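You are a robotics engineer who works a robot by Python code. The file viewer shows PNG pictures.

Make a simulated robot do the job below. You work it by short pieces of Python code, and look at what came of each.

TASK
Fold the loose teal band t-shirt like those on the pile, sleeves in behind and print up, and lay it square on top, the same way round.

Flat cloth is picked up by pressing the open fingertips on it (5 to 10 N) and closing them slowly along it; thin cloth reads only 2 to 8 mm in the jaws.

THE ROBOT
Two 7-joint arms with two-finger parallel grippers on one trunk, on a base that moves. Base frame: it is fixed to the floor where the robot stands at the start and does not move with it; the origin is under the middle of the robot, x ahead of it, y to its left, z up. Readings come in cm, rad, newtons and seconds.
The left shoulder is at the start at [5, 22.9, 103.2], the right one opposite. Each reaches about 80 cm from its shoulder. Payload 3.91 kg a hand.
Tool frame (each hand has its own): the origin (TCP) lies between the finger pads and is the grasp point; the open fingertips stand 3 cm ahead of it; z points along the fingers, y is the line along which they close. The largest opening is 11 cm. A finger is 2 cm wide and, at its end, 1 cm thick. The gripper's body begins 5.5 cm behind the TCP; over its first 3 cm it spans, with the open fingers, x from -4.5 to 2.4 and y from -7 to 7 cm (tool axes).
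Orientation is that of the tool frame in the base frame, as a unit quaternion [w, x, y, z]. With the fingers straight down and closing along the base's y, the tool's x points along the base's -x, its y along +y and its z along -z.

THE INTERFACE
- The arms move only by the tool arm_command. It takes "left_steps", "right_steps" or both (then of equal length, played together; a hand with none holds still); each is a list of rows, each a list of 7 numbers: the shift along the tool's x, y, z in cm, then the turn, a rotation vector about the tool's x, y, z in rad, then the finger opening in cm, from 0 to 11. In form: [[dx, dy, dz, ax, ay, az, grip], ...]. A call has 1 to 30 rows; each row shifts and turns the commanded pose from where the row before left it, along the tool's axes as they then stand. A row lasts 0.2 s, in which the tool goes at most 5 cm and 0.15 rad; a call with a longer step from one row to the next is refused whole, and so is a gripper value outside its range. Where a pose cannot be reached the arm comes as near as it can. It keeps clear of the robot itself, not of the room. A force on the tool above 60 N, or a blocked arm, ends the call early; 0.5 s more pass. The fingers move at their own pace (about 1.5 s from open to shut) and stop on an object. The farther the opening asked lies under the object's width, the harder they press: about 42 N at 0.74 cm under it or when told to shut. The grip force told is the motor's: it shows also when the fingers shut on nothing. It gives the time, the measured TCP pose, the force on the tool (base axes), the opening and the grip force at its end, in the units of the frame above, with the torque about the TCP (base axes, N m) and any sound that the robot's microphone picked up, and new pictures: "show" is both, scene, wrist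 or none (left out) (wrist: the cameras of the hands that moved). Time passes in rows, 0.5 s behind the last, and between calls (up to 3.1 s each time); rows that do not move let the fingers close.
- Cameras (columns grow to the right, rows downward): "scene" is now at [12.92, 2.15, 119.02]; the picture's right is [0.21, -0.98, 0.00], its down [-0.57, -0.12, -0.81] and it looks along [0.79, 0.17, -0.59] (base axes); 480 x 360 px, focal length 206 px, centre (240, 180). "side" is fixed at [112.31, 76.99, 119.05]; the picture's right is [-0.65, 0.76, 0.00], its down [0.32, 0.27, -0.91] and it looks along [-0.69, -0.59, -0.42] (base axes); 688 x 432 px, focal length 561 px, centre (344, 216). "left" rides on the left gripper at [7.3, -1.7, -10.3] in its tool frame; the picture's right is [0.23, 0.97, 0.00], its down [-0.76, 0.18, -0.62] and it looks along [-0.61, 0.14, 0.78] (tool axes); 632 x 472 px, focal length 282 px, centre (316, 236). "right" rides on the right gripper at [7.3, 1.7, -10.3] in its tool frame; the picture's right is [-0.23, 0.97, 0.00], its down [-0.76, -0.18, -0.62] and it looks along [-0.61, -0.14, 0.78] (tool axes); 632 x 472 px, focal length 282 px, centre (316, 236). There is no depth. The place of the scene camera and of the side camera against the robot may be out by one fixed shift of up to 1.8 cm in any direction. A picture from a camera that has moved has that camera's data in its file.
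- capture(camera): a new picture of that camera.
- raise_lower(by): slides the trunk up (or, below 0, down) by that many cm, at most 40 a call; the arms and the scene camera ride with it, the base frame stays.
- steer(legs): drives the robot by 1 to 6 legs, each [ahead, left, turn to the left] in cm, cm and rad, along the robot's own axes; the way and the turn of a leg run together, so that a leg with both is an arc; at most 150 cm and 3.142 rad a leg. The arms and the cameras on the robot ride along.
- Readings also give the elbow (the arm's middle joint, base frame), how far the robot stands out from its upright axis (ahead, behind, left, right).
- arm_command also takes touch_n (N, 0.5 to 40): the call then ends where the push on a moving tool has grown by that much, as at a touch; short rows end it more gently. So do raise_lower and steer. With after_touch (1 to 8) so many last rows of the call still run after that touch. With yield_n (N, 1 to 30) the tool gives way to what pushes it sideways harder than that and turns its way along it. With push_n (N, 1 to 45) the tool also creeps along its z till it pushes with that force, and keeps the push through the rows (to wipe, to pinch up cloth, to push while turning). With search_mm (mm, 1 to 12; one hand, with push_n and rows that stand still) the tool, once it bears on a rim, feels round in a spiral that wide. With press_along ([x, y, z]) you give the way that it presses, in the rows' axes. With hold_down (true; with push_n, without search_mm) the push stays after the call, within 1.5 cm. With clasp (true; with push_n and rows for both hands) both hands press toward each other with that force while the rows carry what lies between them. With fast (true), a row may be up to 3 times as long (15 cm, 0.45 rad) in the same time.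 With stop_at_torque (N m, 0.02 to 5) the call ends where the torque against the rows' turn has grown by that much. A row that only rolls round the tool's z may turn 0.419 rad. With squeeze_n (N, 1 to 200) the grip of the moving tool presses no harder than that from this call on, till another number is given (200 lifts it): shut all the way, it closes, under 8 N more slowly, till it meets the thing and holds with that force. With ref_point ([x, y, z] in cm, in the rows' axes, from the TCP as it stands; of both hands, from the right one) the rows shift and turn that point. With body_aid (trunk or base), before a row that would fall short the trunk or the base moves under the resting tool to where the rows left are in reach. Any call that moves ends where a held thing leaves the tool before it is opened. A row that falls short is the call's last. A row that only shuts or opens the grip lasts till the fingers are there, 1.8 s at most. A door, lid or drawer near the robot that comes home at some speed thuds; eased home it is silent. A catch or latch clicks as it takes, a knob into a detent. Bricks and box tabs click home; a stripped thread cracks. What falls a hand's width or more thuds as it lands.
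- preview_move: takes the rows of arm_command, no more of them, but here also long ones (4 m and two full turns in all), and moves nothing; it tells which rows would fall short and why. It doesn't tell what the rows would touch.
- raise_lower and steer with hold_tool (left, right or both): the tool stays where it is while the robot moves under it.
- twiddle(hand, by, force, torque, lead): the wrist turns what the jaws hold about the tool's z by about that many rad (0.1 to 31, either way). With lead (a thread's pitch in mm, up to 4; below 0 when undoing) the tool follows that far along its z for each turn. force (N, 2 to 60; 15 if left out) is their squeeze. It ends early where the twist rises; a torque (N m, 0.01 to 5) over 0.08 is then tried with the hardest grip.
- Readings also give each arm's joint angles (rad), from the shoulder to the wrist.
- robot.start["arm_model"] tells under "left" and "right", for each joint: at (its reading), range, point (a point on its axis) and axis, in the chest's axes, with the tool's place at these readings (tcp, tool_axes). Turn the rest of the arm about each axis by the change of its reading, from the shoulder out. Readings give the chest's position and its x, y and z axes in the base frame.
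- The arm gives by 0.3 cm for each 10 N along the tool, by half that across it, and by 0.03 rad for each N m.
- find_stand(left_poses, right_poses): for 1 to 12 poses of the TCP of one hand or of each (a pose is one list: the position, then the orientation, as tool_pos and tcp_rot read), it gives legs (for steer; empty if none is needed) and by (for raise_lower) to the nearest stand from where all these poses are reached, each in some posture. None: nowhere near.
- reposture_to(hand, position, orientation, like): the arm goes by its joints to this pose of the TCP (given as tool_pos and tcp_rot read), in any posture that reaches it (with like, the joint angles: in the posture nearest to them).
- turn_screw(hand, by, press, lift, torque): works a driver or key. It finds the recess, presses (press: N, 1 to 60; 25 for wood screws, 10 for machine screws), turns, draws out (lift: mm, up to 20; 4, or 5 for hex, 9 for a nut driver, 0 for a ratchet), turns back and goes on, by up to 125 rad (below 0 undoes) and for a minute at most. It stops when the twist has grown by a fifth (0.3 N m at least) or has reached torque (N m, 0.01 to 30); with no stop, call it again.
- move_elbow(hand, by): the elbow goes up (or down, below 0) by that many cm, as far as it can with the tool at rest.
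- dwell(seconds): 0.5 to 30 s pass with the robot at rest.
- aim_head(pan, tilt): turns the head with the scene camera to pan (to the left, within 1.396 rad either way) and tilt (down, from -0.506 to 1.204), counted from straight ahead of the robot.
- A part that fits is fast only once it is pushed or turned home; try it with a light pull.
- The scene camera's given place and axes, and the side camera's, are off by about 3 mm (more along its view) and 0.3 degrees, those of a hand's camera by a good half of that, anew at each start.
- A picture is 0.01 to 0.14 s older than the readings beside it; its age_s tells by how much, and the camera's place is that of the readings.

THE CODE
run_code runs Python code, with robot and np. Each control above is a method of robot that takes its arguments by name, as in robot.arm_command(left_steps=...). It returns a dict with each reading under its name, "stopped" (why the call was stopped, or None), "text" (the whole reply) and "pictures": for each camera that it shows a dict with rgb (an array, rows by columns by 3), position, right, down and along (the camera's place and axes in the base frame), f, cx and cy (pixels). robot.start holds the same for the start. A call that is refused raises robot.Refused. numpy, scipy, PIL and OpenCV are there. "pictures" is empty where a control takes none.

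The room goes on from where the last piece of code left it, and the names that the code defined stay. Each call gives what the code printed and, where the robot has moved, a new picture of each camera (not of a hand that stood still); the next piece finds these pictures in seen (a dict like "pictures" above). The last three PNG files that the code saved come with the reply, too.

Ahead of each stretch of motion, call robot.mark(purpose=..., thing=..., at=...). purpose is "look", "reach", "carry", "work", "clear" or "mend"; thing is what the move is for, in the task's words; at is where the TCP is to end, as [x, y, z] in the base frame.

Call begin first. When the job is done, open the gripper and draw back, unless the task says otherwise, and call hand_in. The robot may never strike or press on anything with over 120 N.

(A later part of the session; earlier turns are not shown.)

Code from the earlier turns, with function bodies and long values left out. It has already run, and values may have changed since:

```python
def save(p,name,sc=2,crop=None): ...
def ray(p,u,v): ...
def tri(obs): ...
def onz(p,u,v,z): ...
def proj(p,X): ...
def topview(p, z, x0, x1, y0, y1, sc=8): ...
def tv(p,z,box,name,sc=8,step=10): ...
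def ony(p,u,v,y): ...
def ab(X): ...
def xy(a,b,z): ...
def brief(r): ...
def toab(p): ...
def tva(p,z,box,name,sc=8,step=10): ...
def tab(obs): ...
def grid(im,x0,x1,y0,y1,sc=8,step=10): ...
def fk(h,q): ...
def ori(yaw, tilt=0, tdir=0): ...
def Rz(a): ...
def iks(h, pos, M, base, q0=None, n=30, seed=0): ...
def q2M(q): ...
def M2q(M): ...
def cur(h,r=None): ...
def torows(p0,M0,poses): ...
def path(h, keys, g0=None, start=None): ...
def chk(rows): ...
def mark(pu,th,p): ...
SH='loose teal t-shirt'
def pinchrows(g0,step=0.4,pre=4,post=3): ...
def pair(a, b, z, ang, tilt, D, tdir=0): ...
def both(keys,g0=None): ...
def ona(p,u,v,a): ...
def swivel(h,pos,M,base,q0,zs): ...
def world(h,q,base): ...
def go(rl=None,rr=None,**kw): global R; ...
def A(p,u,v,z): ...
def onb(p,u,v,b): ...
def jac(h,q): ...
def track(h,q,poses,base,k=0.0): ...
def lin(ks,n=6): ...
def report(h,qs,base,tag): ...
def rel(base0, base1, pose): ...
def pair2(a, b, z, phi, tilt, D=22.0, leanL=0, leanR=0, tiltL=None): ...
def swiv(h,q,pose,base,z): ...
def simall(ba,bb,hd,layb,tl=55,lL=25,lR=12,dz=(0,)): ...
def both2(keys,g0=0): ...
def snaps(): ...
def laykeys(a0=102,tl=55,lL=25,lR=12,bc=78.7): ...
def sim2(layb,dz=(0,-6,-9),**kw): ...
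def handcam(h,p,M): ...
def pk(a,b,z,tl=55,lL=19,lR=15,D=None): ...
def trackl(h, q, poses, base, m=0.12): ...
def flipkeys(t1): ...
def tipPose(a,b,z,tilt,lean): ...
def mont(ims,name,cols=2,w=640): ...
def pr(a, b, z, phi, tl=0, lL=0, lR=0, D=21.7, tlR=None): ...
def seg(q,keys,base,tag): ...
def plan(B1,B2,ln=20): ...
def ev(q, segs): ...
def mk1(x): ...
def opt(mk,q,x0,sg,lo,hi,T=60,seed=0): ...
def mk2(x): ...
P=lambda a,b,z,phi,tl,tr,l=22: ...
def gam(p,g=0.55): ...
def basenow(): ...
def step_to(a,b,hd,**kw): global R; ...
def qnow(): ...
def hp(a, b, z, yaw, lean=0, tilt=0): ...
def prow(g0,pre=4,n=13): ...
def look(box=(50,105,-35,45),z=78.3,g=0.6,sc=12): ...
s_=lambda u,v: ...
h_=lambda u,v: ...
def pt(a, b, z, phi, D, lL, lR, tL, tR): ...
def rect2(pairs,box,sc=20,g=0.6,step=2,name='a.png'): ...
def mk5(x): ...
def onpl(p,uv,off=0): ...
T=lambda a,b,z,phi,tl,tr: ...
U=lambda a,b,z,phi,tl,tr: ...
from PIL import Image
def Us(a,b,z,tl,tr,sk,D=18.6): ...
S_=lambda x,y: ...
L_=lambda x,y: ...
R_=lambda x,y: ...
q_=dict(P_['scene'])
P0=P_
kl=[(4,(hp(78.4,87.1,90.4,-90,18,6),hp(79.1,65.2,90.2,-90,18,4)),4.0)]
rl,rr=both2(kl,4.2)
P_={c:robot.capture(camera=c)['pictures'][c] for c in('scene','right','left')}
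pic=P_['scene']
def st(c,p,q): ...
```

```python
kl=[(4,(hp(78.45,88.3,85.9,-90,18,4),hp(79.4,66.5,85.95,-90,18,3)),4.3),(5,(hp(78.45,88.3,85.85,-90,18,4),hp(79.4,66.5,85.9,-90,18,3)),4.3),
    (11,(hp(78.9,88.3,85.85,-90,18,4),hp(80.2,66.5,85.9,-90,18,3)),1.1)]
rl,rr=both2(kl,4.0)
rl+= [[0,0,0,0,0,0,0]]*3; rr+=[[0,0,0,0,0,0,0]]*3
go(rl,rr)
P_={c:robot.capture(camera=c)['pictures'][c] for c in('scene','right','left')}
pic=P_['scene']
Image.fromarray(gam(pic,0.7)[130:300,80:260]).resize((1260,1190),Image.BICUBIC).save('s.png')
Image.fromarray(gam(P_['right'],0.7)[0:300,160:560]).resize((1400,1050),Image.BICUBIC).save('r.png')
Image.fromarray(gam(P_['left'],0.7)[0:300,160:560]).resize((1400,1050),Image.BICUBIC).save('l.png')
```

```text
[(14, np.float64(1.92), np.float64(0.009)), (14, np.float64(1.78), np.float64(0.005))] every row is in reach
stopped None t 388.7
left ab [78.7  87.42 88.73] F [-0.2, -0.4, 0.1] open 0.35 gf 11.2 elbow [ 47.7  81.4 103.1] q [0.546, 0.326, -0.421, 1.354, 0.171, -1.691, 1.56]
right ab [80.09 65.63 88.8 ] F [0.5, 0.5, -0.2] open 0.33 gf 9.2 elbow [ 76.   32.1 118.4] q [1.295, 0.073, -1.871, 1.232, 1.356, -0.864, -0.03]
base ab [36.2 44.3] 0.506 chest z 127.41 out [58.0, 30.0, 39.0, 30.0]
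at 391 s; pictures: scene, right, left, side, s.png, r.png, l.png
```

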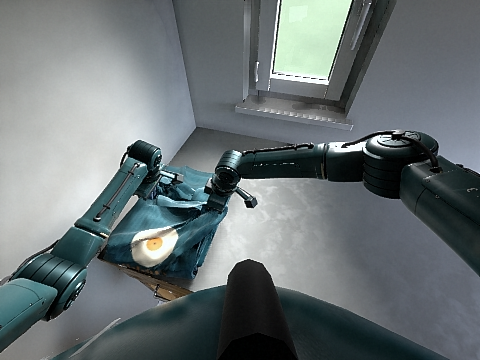

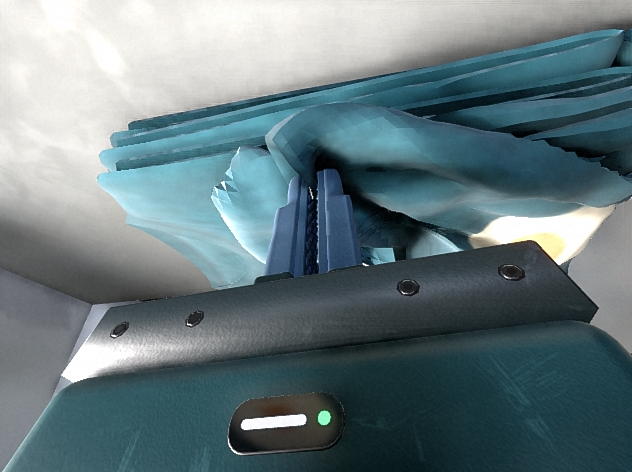

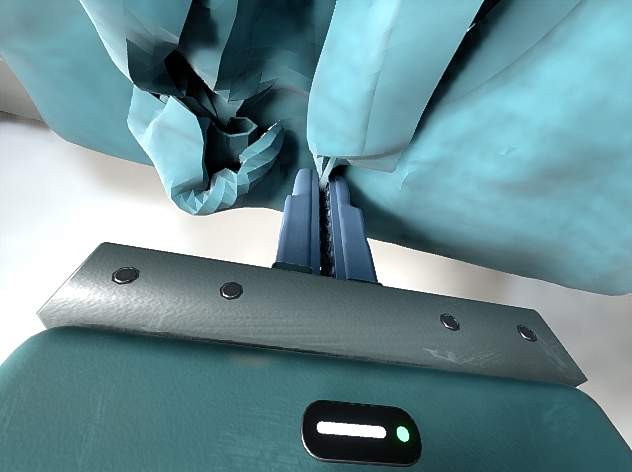

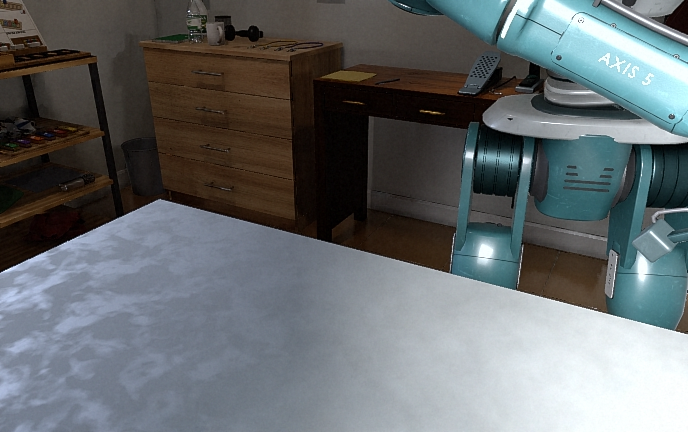

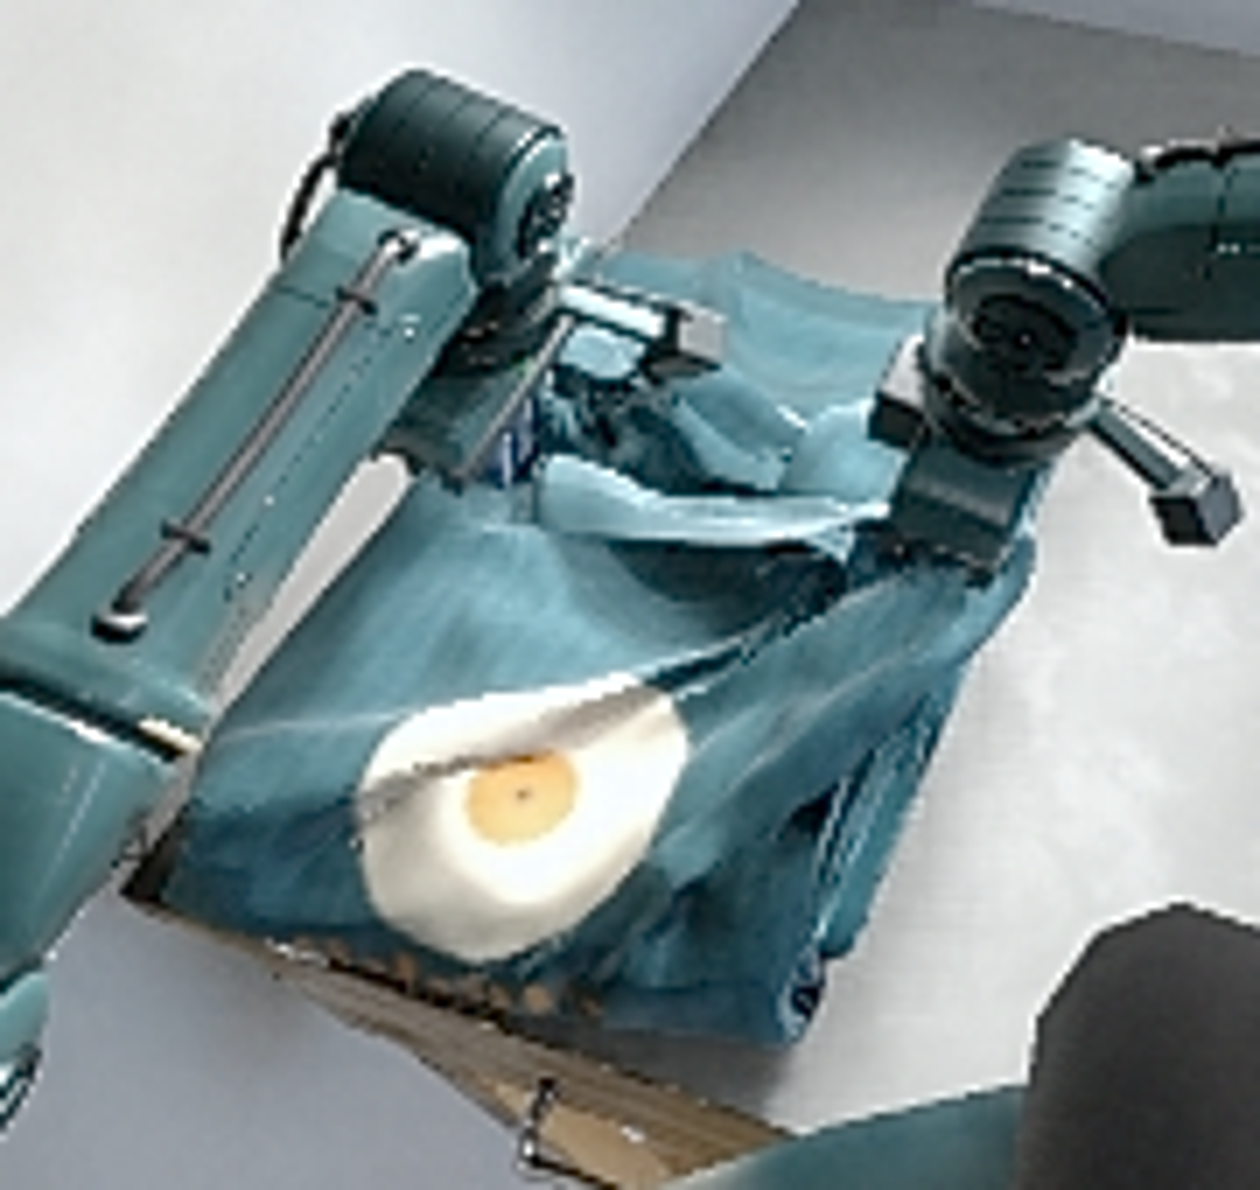

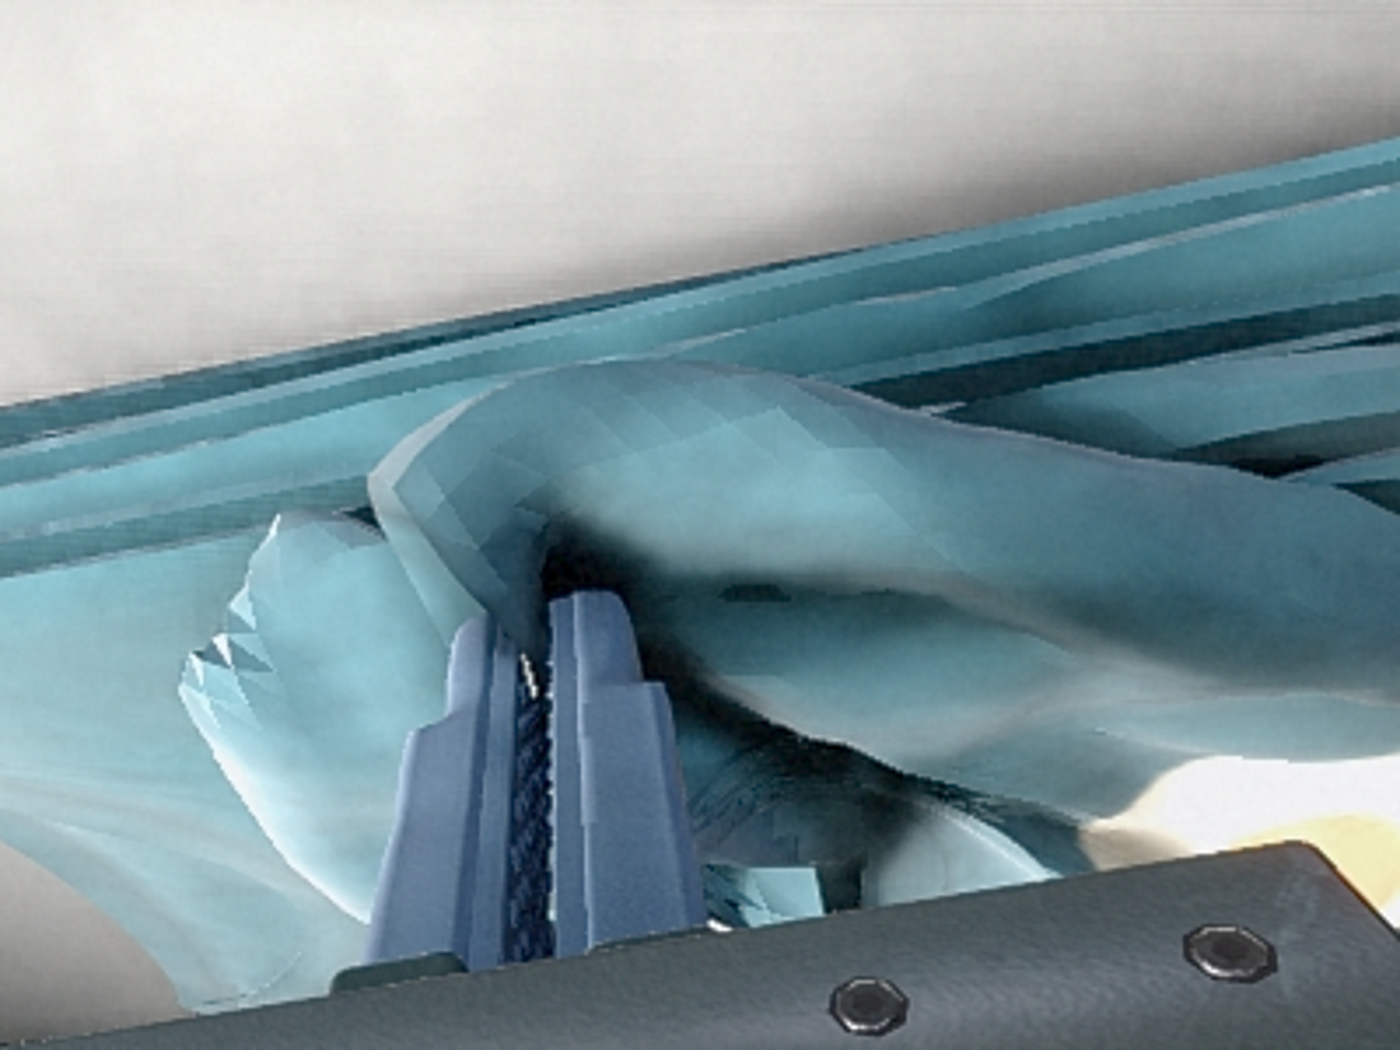

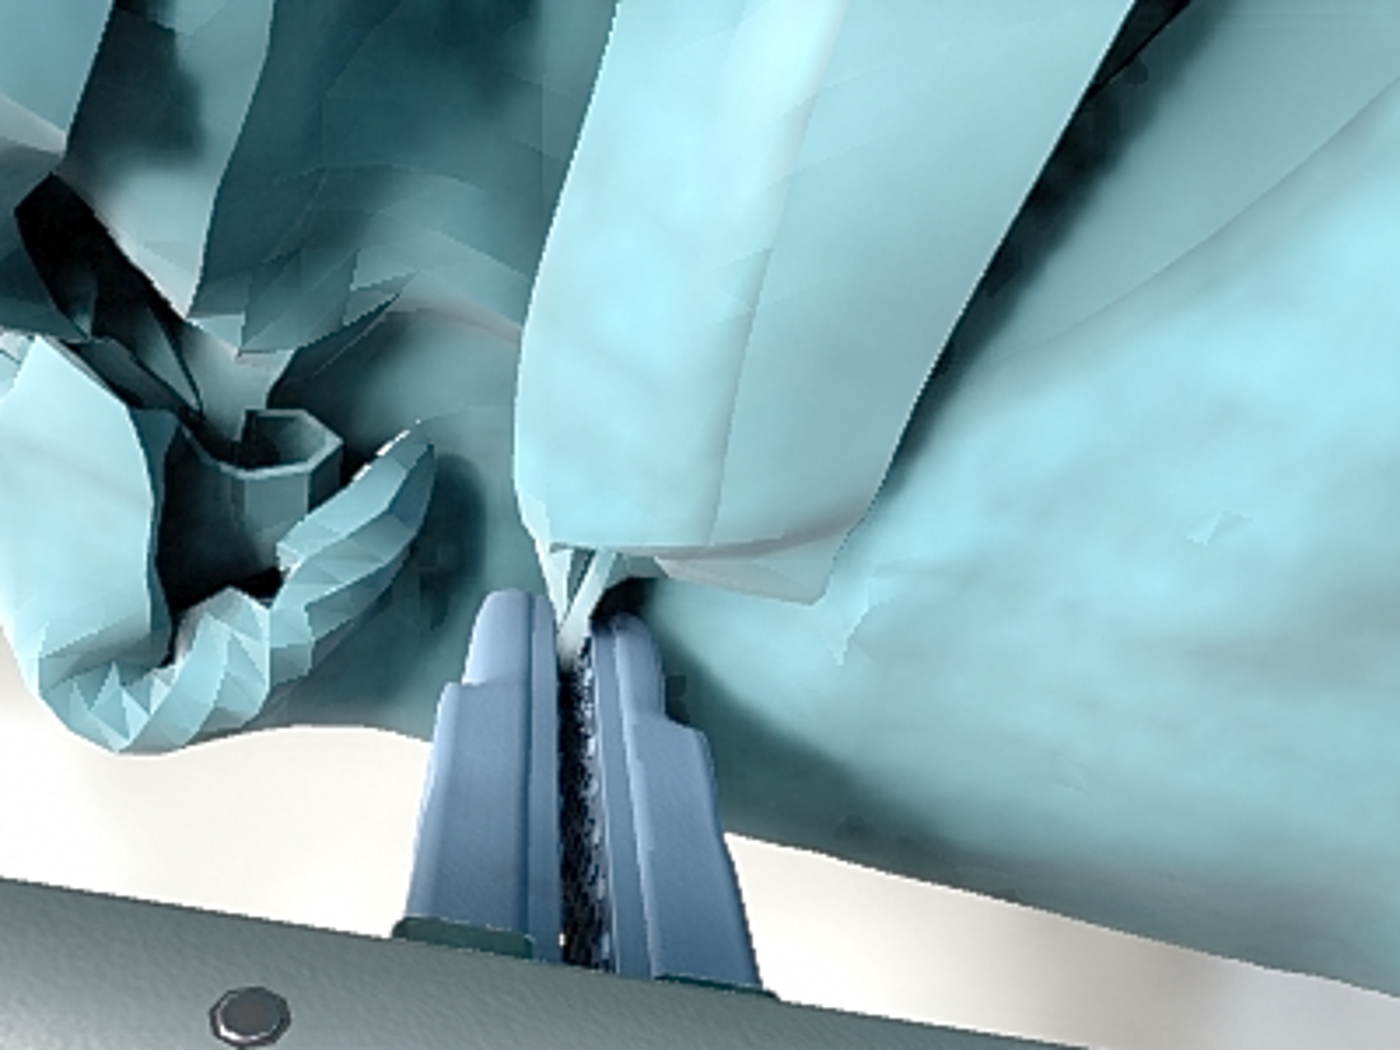

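```python
B=basenow();Q=qnow()
for i,(h,b) in enumerate((('left',89.1),('right',66.6))):
    st_=world(h,Q[i],B)[:2]
    for a in (94,95.5):
        for lean in (10,18,26,34):
            for tilt in (15,25,35):
                qs=trackl(h,Q[i],lin([st_,hp(88,b,89,-90,18,10),hp(a,b,84.5,-90,lean,tilt)],8),B)
                if qs is not None: report(h,qs,B,f'a{a} lean{lean} tilt{tilt}')
```

```text
   a94 lean10 tilt15 left margin 0.23 (j4) |q6|min 1.03 maxstep 0.21 elbow b max 81 zmin 103 end q [ 1.08  0.07 -0.38  0.26  0.25 -1.03  1.38] elb [ 61.  77. 114.]
   a94 lean10 tilt25 left margin 0.33 (j6) |q6|min 1.05 maxstep 0.07 elbow b max 81 zmin 103 end q [ 0.82  0.17 -0.35  0.73  0.26 -1.05  1.45] elb [ 56.  79. 108.]
   a94 lean10 tilt35 left margin 0.33 (j6) |q6|min 0.92 maxstep 0.09 elbow b max 81 zmin 103 end q [ 0.68  0.22 -0.33  0.92  0.28 -0.92  1.48] elb [ 52.  79. 105.]
   a94 lean18 tilt15 left margin 0.33 (j6) |q6|min 1.07 maxstep 0.14 elbow b max 81 zmin 103 end q [ 1.02  0.05 -0.46  0.39  0.12 -1.07  1.54] elb [ 60.  76. 113.]
   a94 lean18 tilt25 left margin 0.33 (j6) |q6|min 1.05 maxstep 0.07 elbow b max 81 zmin 103 end q [ 0.81  0.15 -0.43  0.76  0.1  -1.05  1.62] elb [ 56.  78. 107.]
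   a94 lean18 tilt35 left margin 0.33 (j6) |q6|min 0.92 maxstep 0.08 elbow b max 81 zmin 103 end q [ 0.67  0.2  -0.4   0.94  0.07 -0.92  1.69] elb [ 52.  79. 105.]
   a94 lean26 tilt15 left margin 0.33 (j4) |q6|min 1.07 maxstep 0.16 elbow b max 81 zmin 103 end q [ 1.01  0.02 -0.53  0.37 -0.01 -1.07  1.69] elb [ 60.  75. 112.]
   a94 lean26 tilt25 left margin 0.33 (j6) |q6|min 1.06 maxstep 0.06 elbow b max 81 zmin 103 end q [ 0.81  0.12 -0.51  0.74 -0.06 -1.06  1.78] elb [ 56.  77. 107.]
   a94 lean26 tilt35 left margin 0.33 (j6) |q6|min 0.95 maxstep 0.08 elbow b max 81 zmin 103 end q [ 0.68  0.17 -0.48  0.91 -0.13 -0.95  1.88] elb [ 53.  78. 105.]
   a94 lean34 tilt25 left margin 0.33 (j6) |q6|min 1.08 maxstep 0.08 elbow b max 81 zmin 103 end q [ 0.83  0.07 -0.59  0.66 -0.21 -1.08  1.94] elb [ 57.  76. 108.]
   a94 lean34 tilt35 left margin 0.33 (j6) |q6|min 0.99 maxstep 0.10 elbow b max 81 zmin 103 end q [ 0.71  0.13 -0.56  0.84 -0.3  -0.99  2.06] elb [ 54.  77. 105.]
   a95.5 lean10 tilt25 left margin 0.33 (j6) |q6|min 0.98 maxstep 0.09 elbow b max 81 zmin 103 end q [ 0.91  0.13 -0.36  0.57  0.26 -0.98  1.43] elb [ 58.  78. 110.]
   a95.5 lean10 tilt35 left margin 0.33 (j6) |q6|min 0.87 maxstep 0.09 elbow b max 81 zmin 103 end q [ 0.74  0.19 -0.33  0.81  0.28 -0.87  1.47] elb [ 54.  79. 106.]
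   a95.5 lean18 tilt25 left margin 0.33 (j6) |q6|min 0.99 maxstep 0.08 elbow b max 81 zmin 103 end q [ 0.89  0.11 -0.44  0.61  0.1  -0.99  1.61] elb [ 58.  77. 109.]
   a95.5 lean18 tilt35 left margin 0.33 (j6) |q6|min 0.88 maxstep 0.09 elbow b max 81 zmin 103 end q [ 0.73  0.17 -0.41  0.83  0.07 -0.88  1.68] elb [ 54.  78. 106.]
   a95.5 lean26 tilt25 left margin 0.33 (j6) |q6|min 0.99 maxstep 0.09 elbow b max 81 zmin 103 end q [ 0.89  0.07 -0.52  0.57 -0.06 -0.99  1.78] elb [ 58.  76. 109.]
   a95.5 lean26 tilt35 left margin 0.33 (j6) |q6|min 0.90 maxstep 0.09 elbow b max 81 zmin 103 end q [ 0.75  0.13 -0.49  0.8  -0.13 -0.9   1.89] elb [ 55.  77. 106.]
   a95.5 lean34 tilt25 left margin 0.33 (j6) |q6|min 0.98 maxstep 0.14 elbow b max 81 zmin 103 end q [ 0.93  0.01 -0.6   0.45 -0.21 -0.98  1.96] elb [ 59.  74. 110.]
   a95.5 lean34 tilt35 left margin 0.33 (j6) |q6|min 0.94 maxstep 0.11 elbow b max 81 zmin 103 end q [ 0.78  0.09 -0.57  0.7  -0.31 -0.94  2.08] elb [ 56.  76. 107.]
   a94 lean10 tilt15 right margin 0.17 (j2) |q6|min 0.87 maxstep 0.14 elbow b max 41 zmin 117 end q [ 1.22 -0.23 -1.85  0.42  1.45 -0.9  -0.52] elb [ 72.  41. 117.]
   a94 lean10 tilt25 right margin 0.25 (j2) |q6|min 0.82 maxstep 0.07 elbow b max 38 zmin 117 end q [ 1.26 -0.15 -1.99  0.7   1.19 -0.82 -0.14] elb [ 73.  38. 117.]
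   a94 lean10 tilt35 right margin 0.25 (j2) |q6|min 0.82 maxstep 0.06 elbow b max 38 zmin 118 end q [ 1.28 -0.15 -2.09  0.83  0.91 -0.82  0.17] elb [ 73.  38. 118.]
   a94 lean18 tilt15 right margin 0.32 (j2) |q6|min 0.77 maxstep 0.07 elbow b max 36 zmin 117 end q [ 1.23 -0.08 -1.83  0.66  1.42 -0.77 -0.47] elb [ 74.  36. 117.]
   a94 lean18 tilt25 right margin 0.36 (j2) |q6|min 0.69 maxstep 0.04 elbow b max 35 zmin 117 end q [ 1.27 -0.04 -1.97  0.85  1.12 -0.69 -0.09] elb [ 75.  35. 117.]
   a94 lean18 tilt35 right margin 0.36 (j2) |q6|min 0.70 maxstep 0.09 elbow b max 35 zmin 117 end q [ 1.27 -0.04 -2.06  0.96  0.77 -0.7   0.25] elb [ 75.  35. 117.]
   a94 lean26 tilt15 right margin 0.43 (j2) |q6|min 0.64 maxstep 0.06 elbow b max 33 zmin 116 end q [ 1.2   0.03 -1.79  0.78  1.44 -0.64 -0.51] elb [ 75.  33. 116.]
   a94 lean26 tilt25 right margin 0.45 (j2) |q6|min 0.54 maxstep 0.05 elbow b max 33 zmin 117 end q [ 1.24  0.05 -1.94  0.94  1.06 -0.54 -0.09] elb [ 76.  33. 117.]
   a94 lean26 tilt35 right margin 0.46 (j2) |q6|min 0.58 maxstep 0.12 elbow b max 33 zmin 116 end q [ 1.23  0.06 -1.99  1.03  0.62 -0.58  0.28] elb [ 75.  32. 116.]
   a94 lean34 tilt15 right margin 0.46 (j2) |q6|min 0.52 maxstep 0.11 elbow b max 33 zmin 115 end q [ 1.15  0.1  -1.72  0.83  1.51 -0.52 -0.65] elb [ 75.  31. 115.]
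   a94 lean34 tilt25 right margin 0.46 (j2) |q6|min 0.39 maxstep 0.06 elbow b max 33 zmin 116 end q [ 1.2   0.13 -1.89  0.97  1.06 -0.39 -0.16] elb [ 76.  30. 116.]
   a94 lean34 tilt35 right margin 0.46 (j2) |q6|min 0.44 maxstep 0.16 elbow b max 33 zmin 114 end q [ 1.16  0.14 -1.89  1.05  0.49 -0.44  0.26] elb [ 75.  30. 114.]
   a95.5 lean10 tilt25 right margin 0.21 (j2) |q6|min 0.80 maxstep 0.10 elbow b max 39 zmin 117 end q [ 1.24 -0.19 -1.96  0.58  1.24 -0.8  -0.26] elb [ 72.  39. 117.]
   a95.5 lean10 tilt35 right margin 0.23 (j2) |q6|min 0.79 maxstep 0.07 elbow b max 39 zmin 117 end q [ 1.26 -0.17 -2.08  0.74  0.95 -0.79  0.09] elb [ 73.  39. 117.]
   a95.5 lean18 tilt15 right margin 0.27 (j2) |q6|min 0.78 maxstep 0.11 elbow b max 38 zmin 116 end q [ 1.21 -0.13 -1.78  0.51  1.48 -0.78 -0.6 ] elb [ 73.  38. 116.]
   a95.5 lean18 tilt25 right margin 0.34 (j2) |q6|min 0.67 maxstep 0.06 elbow b max 36 zmin 117 end q [ 1.25 -0.06 -1.94  0.75  1.18 -0.67 -0.2 ] elb [ 74.  36. 117.]
   a95.5 lean18 tilt35 right margin 0.35 (j2) |q6|min 0.66 maxstep 0.08 elbow b max 36 zmin 117 end q [ 1.26 -0.06 -2.05  0.88  0.82 -0.66  0.17] elb [ 74.  36. 117.]
   a95.5 lean26 tilt15 right margin 0.39 (j2) |q6|min 0.65 maxstep 0.09 elbow b max 35 zmin 115 end q [ 1.19 -0.02 -1.74  0.65  1.5  -0.65 -0.64] elb [ 74.  35. 115.]
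   a95.5 lean26 tilt25 right margin 0.43 (j2) |q6|min 0.53 maxstep 0.05 elbow b max 33 zmin 116 end q [ 1.23  0.03 -1.91  0.85  1.16 -0.53 -0.22] elb [ 75.  33. 116.]
   a95.5 lean26 tilt35 right margin 0.44 (j2) |q6|min 0.53 maxstep 0.12 elbow b max 33 zmin 116 end q [ 1.23  0.04 -1.99  0.95  0.68 -0.53  0.21] elb [ 75.  33. 116.]
   a95.5 lean34 tilt15 right margin 0.46 (j2) |q6|min 0.55 maxstep 0.13 elbow b max 33 zmin 114 end q [ 1.14  0.06 -1.66  0.72  1.58 -0.55 -0.79] elb [ 75.  32. 114.]
   a95.5 lean34 tilt25 right margin 0.46 (j2) |q6|min 0.38 maxstep 0.07 elbow b max 33 zmin 115 end q [ 1.19  0.1  -1.87  0.88  1.2  -0.38 -0.33] elb [ 75.  31. 115.]
   a95.5 lean34 tilt35 right margin 0.46 (j2) |q6|min 0.39 maxstep 0.15 elbow b max 33 zmin 115 end q [ 1.16  0.12 -1.89  0.98  0.57 -0.39  0.18] elb [ 75.  30. 115.]
at 391 s; pictures: none, as the robot has not moved
```

```python
mark('mend','shoulders of the '+SH,(95,77,88))
kl=[(3,(hp(80.2,88.6,88.6,-90,18,2),hp(81.0,66.55,88.3,-90,18,2)),0),(10,(hp(88.6,89.1,89.8,-90,18,8),hp(88.3,66.6,89.2,-90,20,6)),0)]
rl,rr=both2(kl,0);go(rl,rr)
def views(z=85):
    global P_,pic
    P_={c:robot.capture(camera=c)['pictures'][c] for c in('scene','right','left')}
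    pic=P_['scene']
    Image.fromarray(gam(pic,0.7)[130:300,80:260]).resize((1260,1190),Image.BICUBIC).save('s.png')
    q_=dict(pic);q_['rgb']=gam(pic,0.7);tva(q_,z,(52,104,55,100),'a.png',18,5)
views()
```

```text
[(10, np.float64(1.58), np.float64(0.015)), (10, np.float64(1.47), np.float64(0.011))] every row is in reach
stopped None t 394.5
left ab [88.18 88.14 92.65] F [0.1, -0.6, -0.4] open 0.35 gf 10.8 elbow [ 55.7  79.7 108.5] q [0.85, 0.197, -0.45, 0.951, 0.157, -1.539, 1.524]
right ab [87.99 65.54 92.01] F [0.3, 0.3, -0.1] open 0.33 gf 9.5 elbow [ 76.2  32.3 119.4] q [1.328, 0.07, -1.787, 1.019, 1.485, -0.885, -0.305]
base ab [36.2 44.3] 0.506 chest z 127.33 out [67.0, 30.0, 35.0, 30.0]
at 396 s; pictures: scene, right, left, side, s.png, a.png
```

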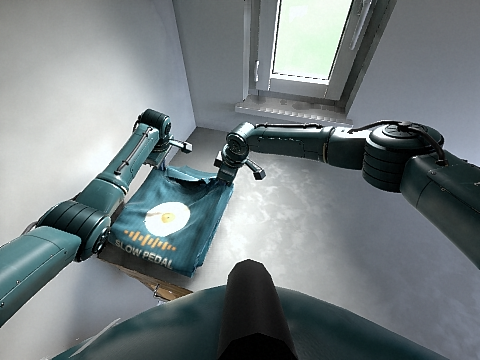

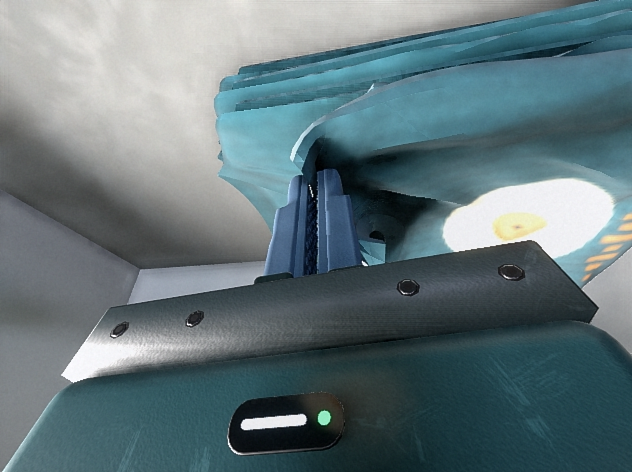

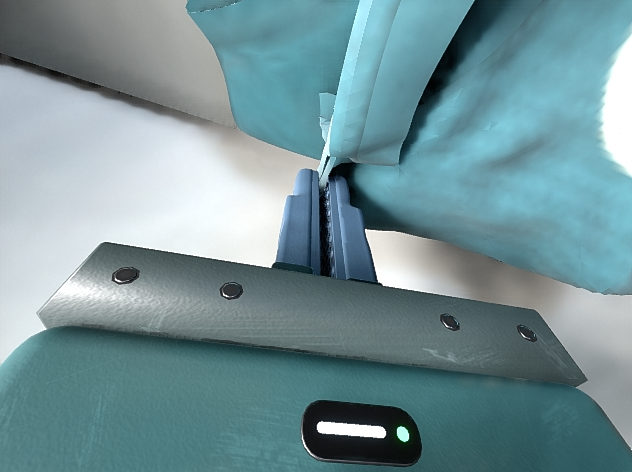

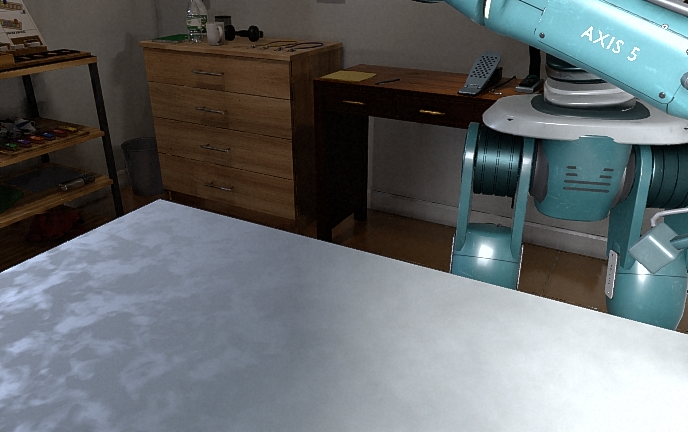

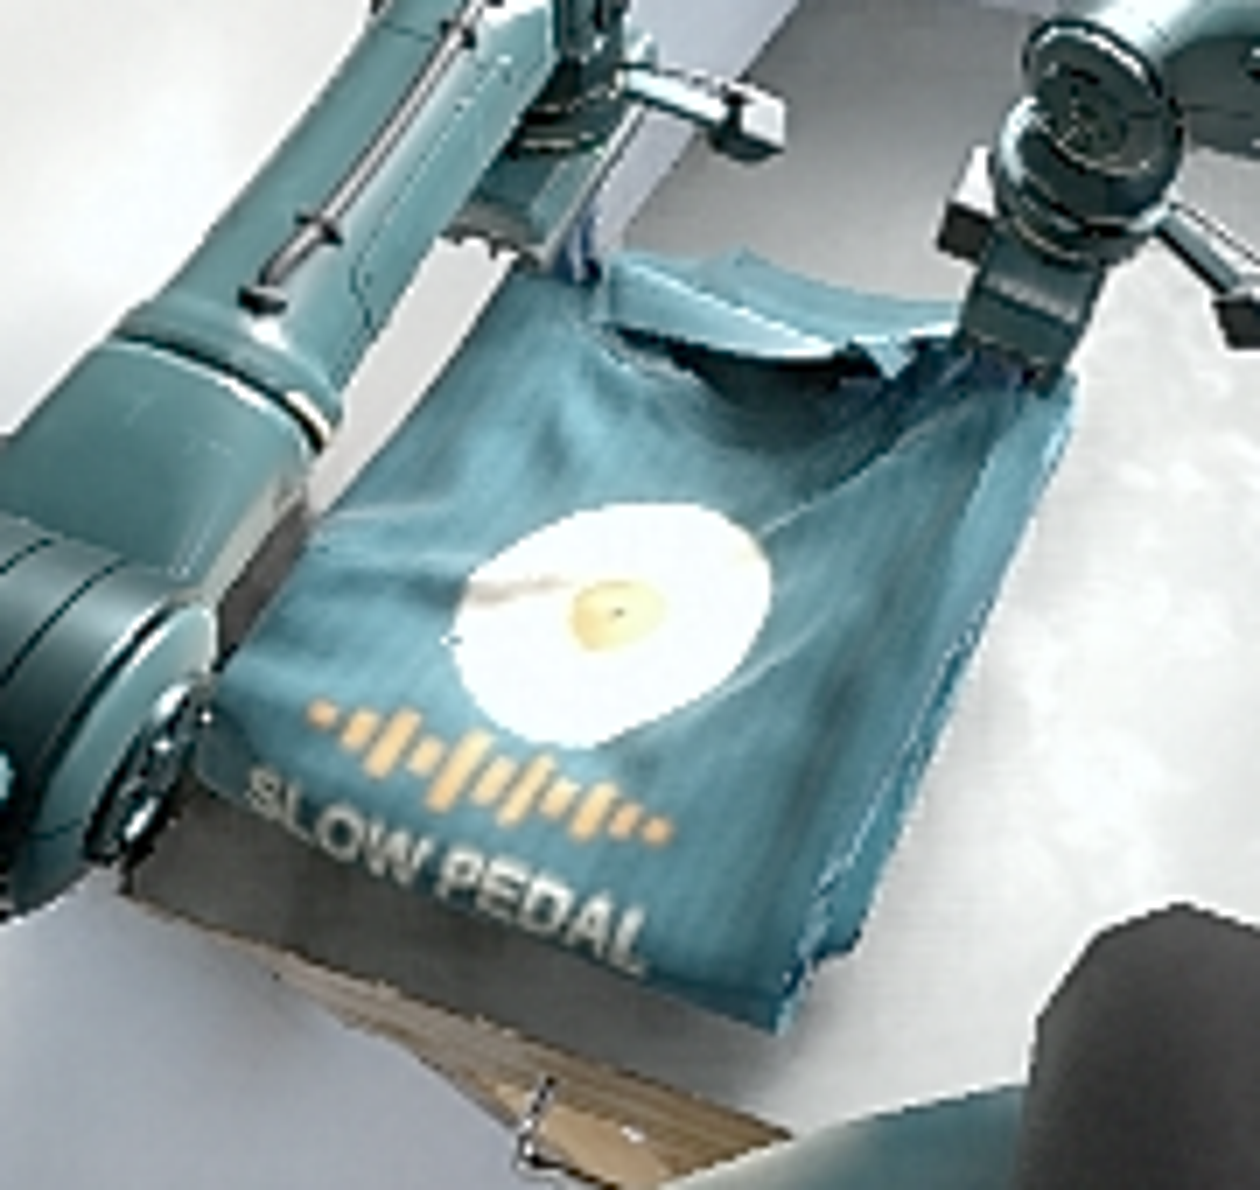

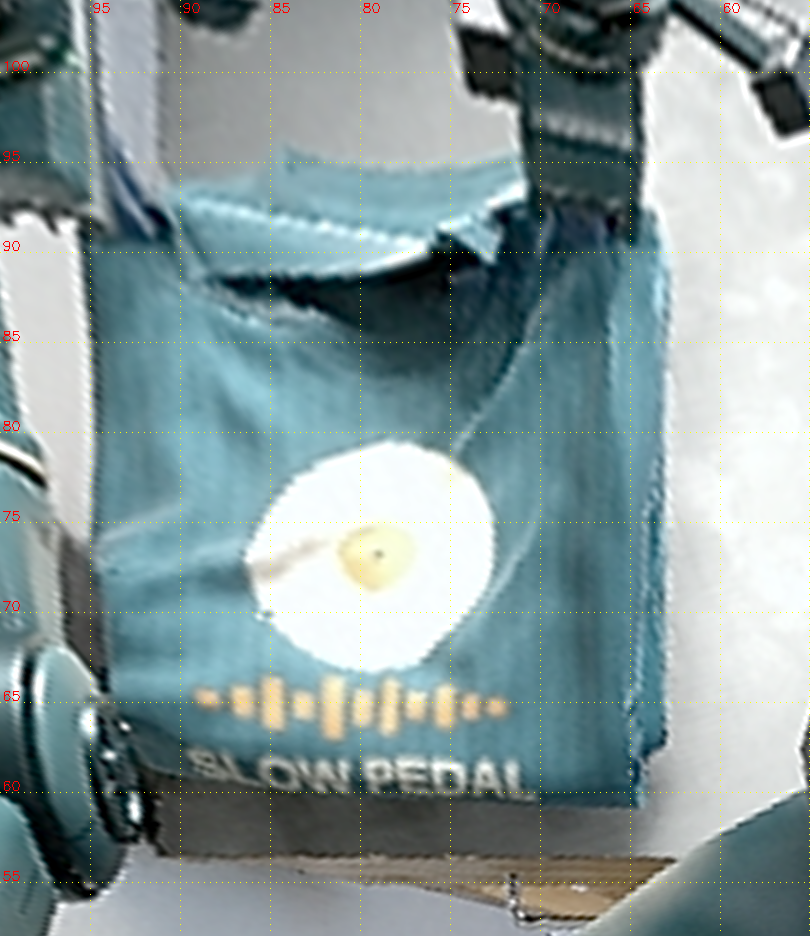

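```python
views()
for h in('left','right'):
    p,M,g=cur(h);print(h,np.round(p+3*M[:,2],2),g)
print('print',tab([S_(618,611),(P_['right'],516,228)]))
for z in (83,84,85,86,87): print(z,'foldR',A(*S_(778,1032),z),'foldL',A(*S_(205,775),z),'barsL',A(*S_(318,715),z),'barsR',A(*S_(660,832),z),'Ledge',A(*S_(400,440),z),'Redge',A(*S_(900,690),z))
Image.fromarray(gam(P_['right'],0.7)[0:300,200:632]).resize((1296,900),Image.BICUBIC).save('r.png')
Image.fromarray(gam(P_['left'],0.7)[0:320,160:632]).resize((1416,960),Image.BICUBIC).save('l.png')
```

```text
left [88.59 89.07 89.83] 0.35
right [88.28 66.57 89.21] 0.33
print (array([73.22, 78.98, 85.41]), array([0.19, 0.19]))
83 foldR [59.6 65.  83. ] foldL [62.  92.9 83. ] barsL [65.7 90.1 83. ] barsR [65.3 73.1 83. ] Ledge [79.9 95.8 83. ] Redge [74.2 66.1 83. ]
84 foldR [59.4 64.7 84. ] foldL [61.7 92.1 84. ] barsL [65.4 89.3 84. ] barsR [65.  72.7 84. ] Ledge [79.3 95.  84. ] Redge [73.7 65.8 84. ]
85 foldR [59.2 64.4 85. ] foldL [61.4 91.3 85. ] barsL [65.1 88.6 85. ] barsR [64.7 72.2 85. ] Ledge [78.8 94.2 85. ] Redge [73.3 65.5 85. ]
86 foldR [59.  64.1 86. ] foldL [61.2 90.6 86. ] barsL [64.8 87.9 86. ] barsR [64.4 71.8 86. ] Ledge [78.2 93.4 86. ] Redge [72.8 65.2 86. ]
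87 foldR [58.8 63.8 87. ] foldL [60.9 89.8 87. ] barsL [64.4 87.2 87. ] barsR [64.1 71.4 87. ] Ledge [77.6 92.5 87. ] Redge [72.4 64.8 87. ]
at 401 s; pictures: a.png, r.png, l.png
```

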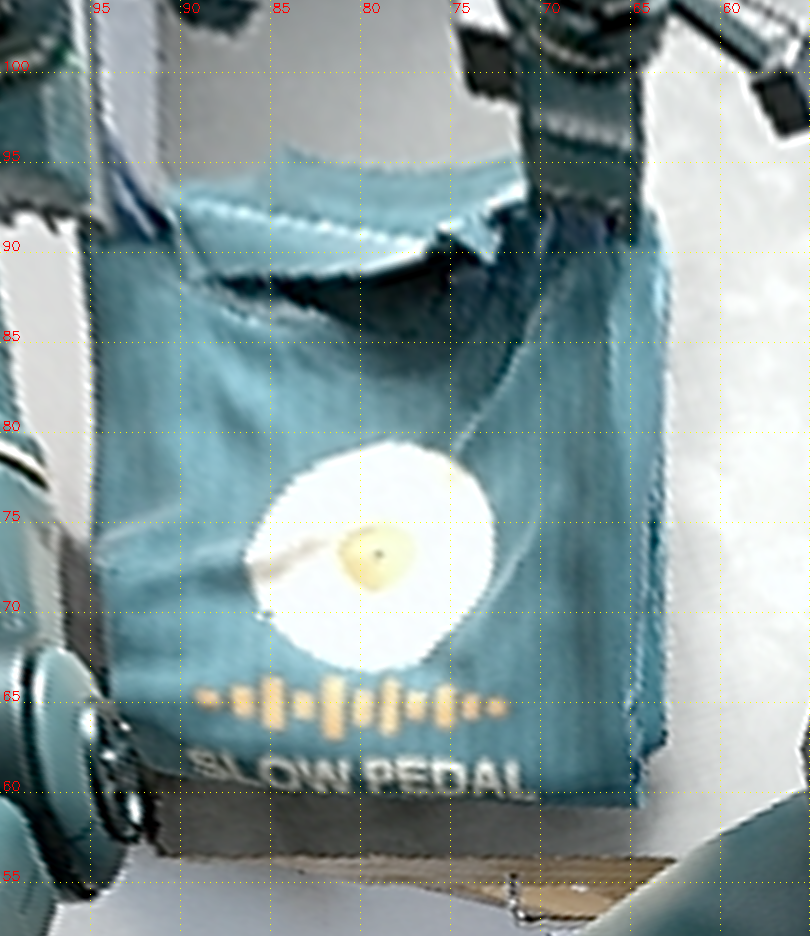

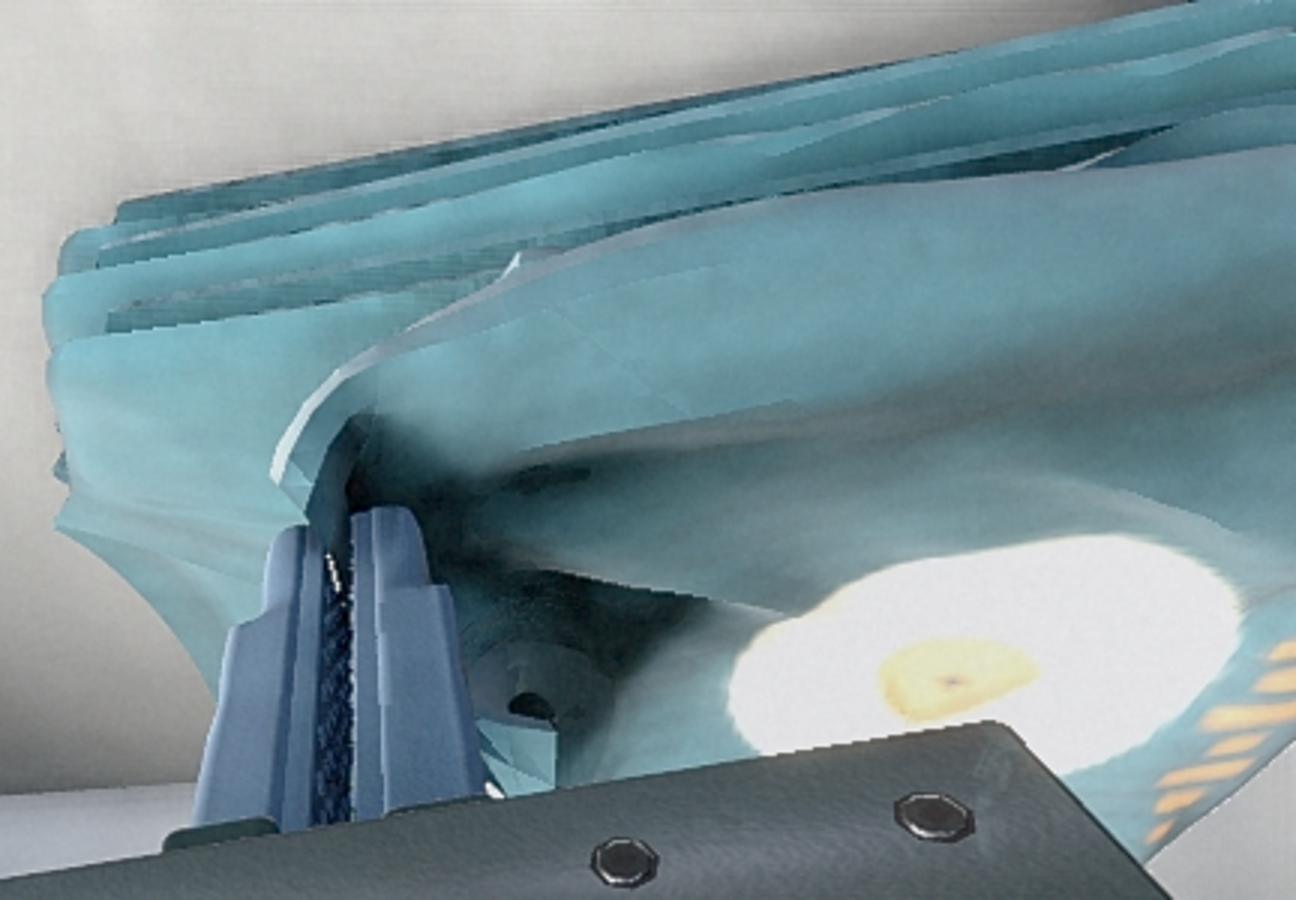

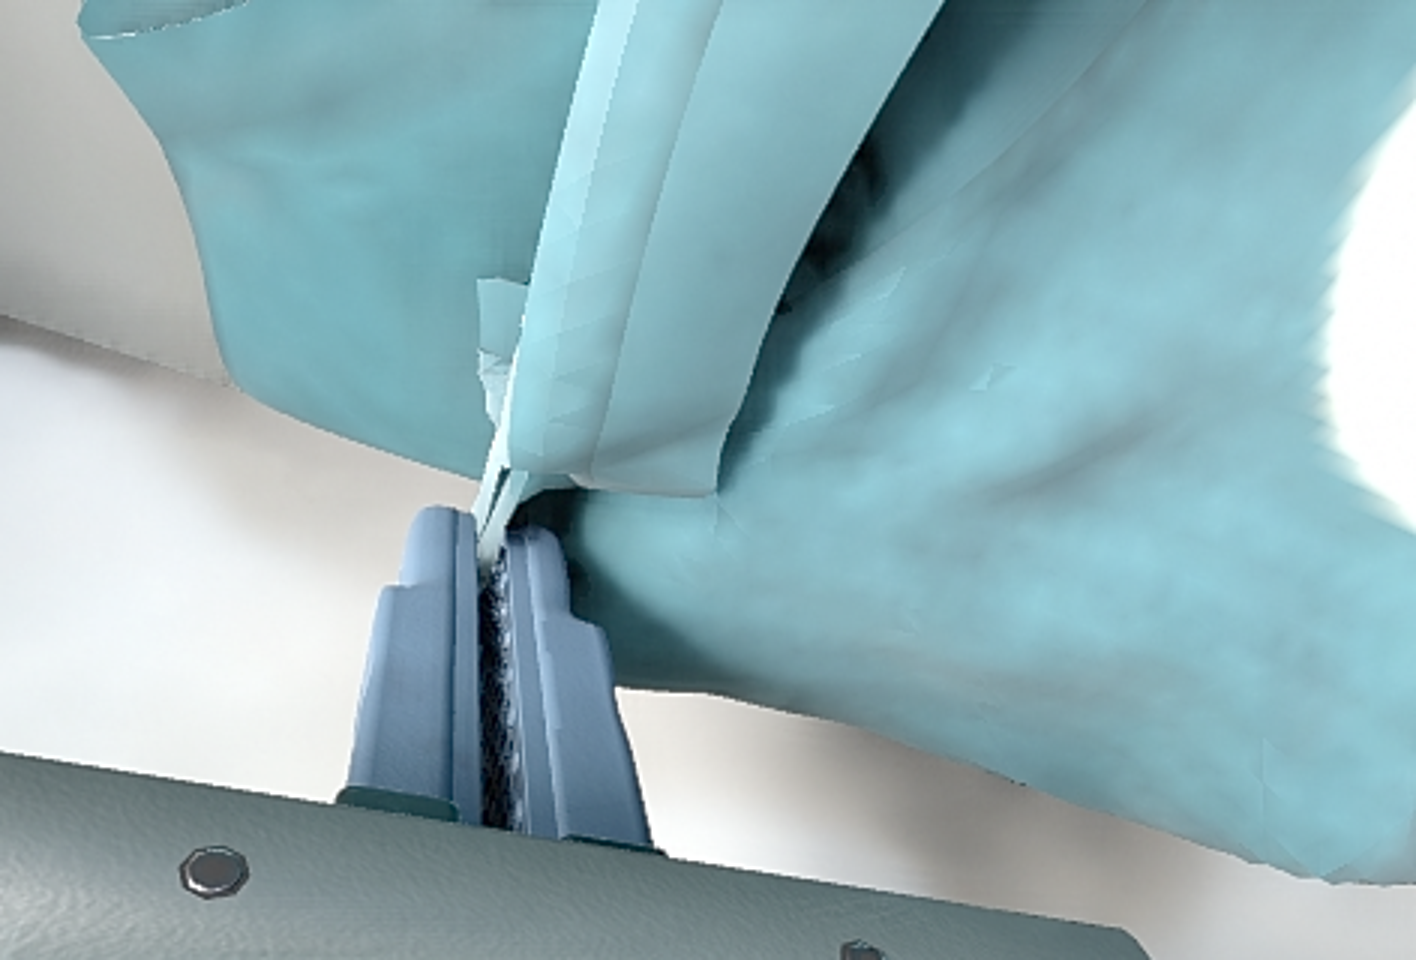

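```python
for h in('left','right'):
    p,M,g=cur(h);print(h,np.round(p+3*M[:,2],2),g)
mark('mend','shoulders of the '+SH,(93,77,87.5))
kl=[(5,(hp(92.7,89.1,88.4,-90,18,16),hp(92.9,66.6,87.8,-90,22,12)),0),(10,(hp(94.0,89.1,85.1,-90,18,20),hp(94.3,66.6,84.4,-90,22,15)),0)]
rl,rr=both2(kl,0);go(rl,rr)
views(84.5)
Image.fromarray(gam(P_['left'],0.7)[0:320,160:632]).resize((1416,960),Image.BICUBIC).save('l.png')
```

```text
left [88.59 89.07 89.83] 0.35
right [88.28 66.57 89.21] 0.33
[(10, np.float64(0.99), np.float64(0.027)), (10, np.float64(1.15), np.float64(0.022))] every row is in reach
stopped None t 402.9
left ab [92.98 88.15 87.79] F [0.4, -0.3, 0.0] open 0.35 gf 10.8 elbow [ 57.4  77.6 109.3] q [0.892, 0.115, -0.442, 0.646, 0.108, -1.112, 1.585]
right ab [93.66 65.47 87.07] F [0.6, 0.5, 0.2] open 0.33 gf 8.9 elbow [ 73.8  35.2 115.8] q [1.199, -0.038, -1.758, 0.67, 1.431, -0.717, -0.545]
base ab [36.2 44.3] 0.506 chest z 127.34 out [70.0, 30.0, 32.0, 30.0]
at 405 s; pictures: scene, right, left, side, s.png, a.png, l.png
```

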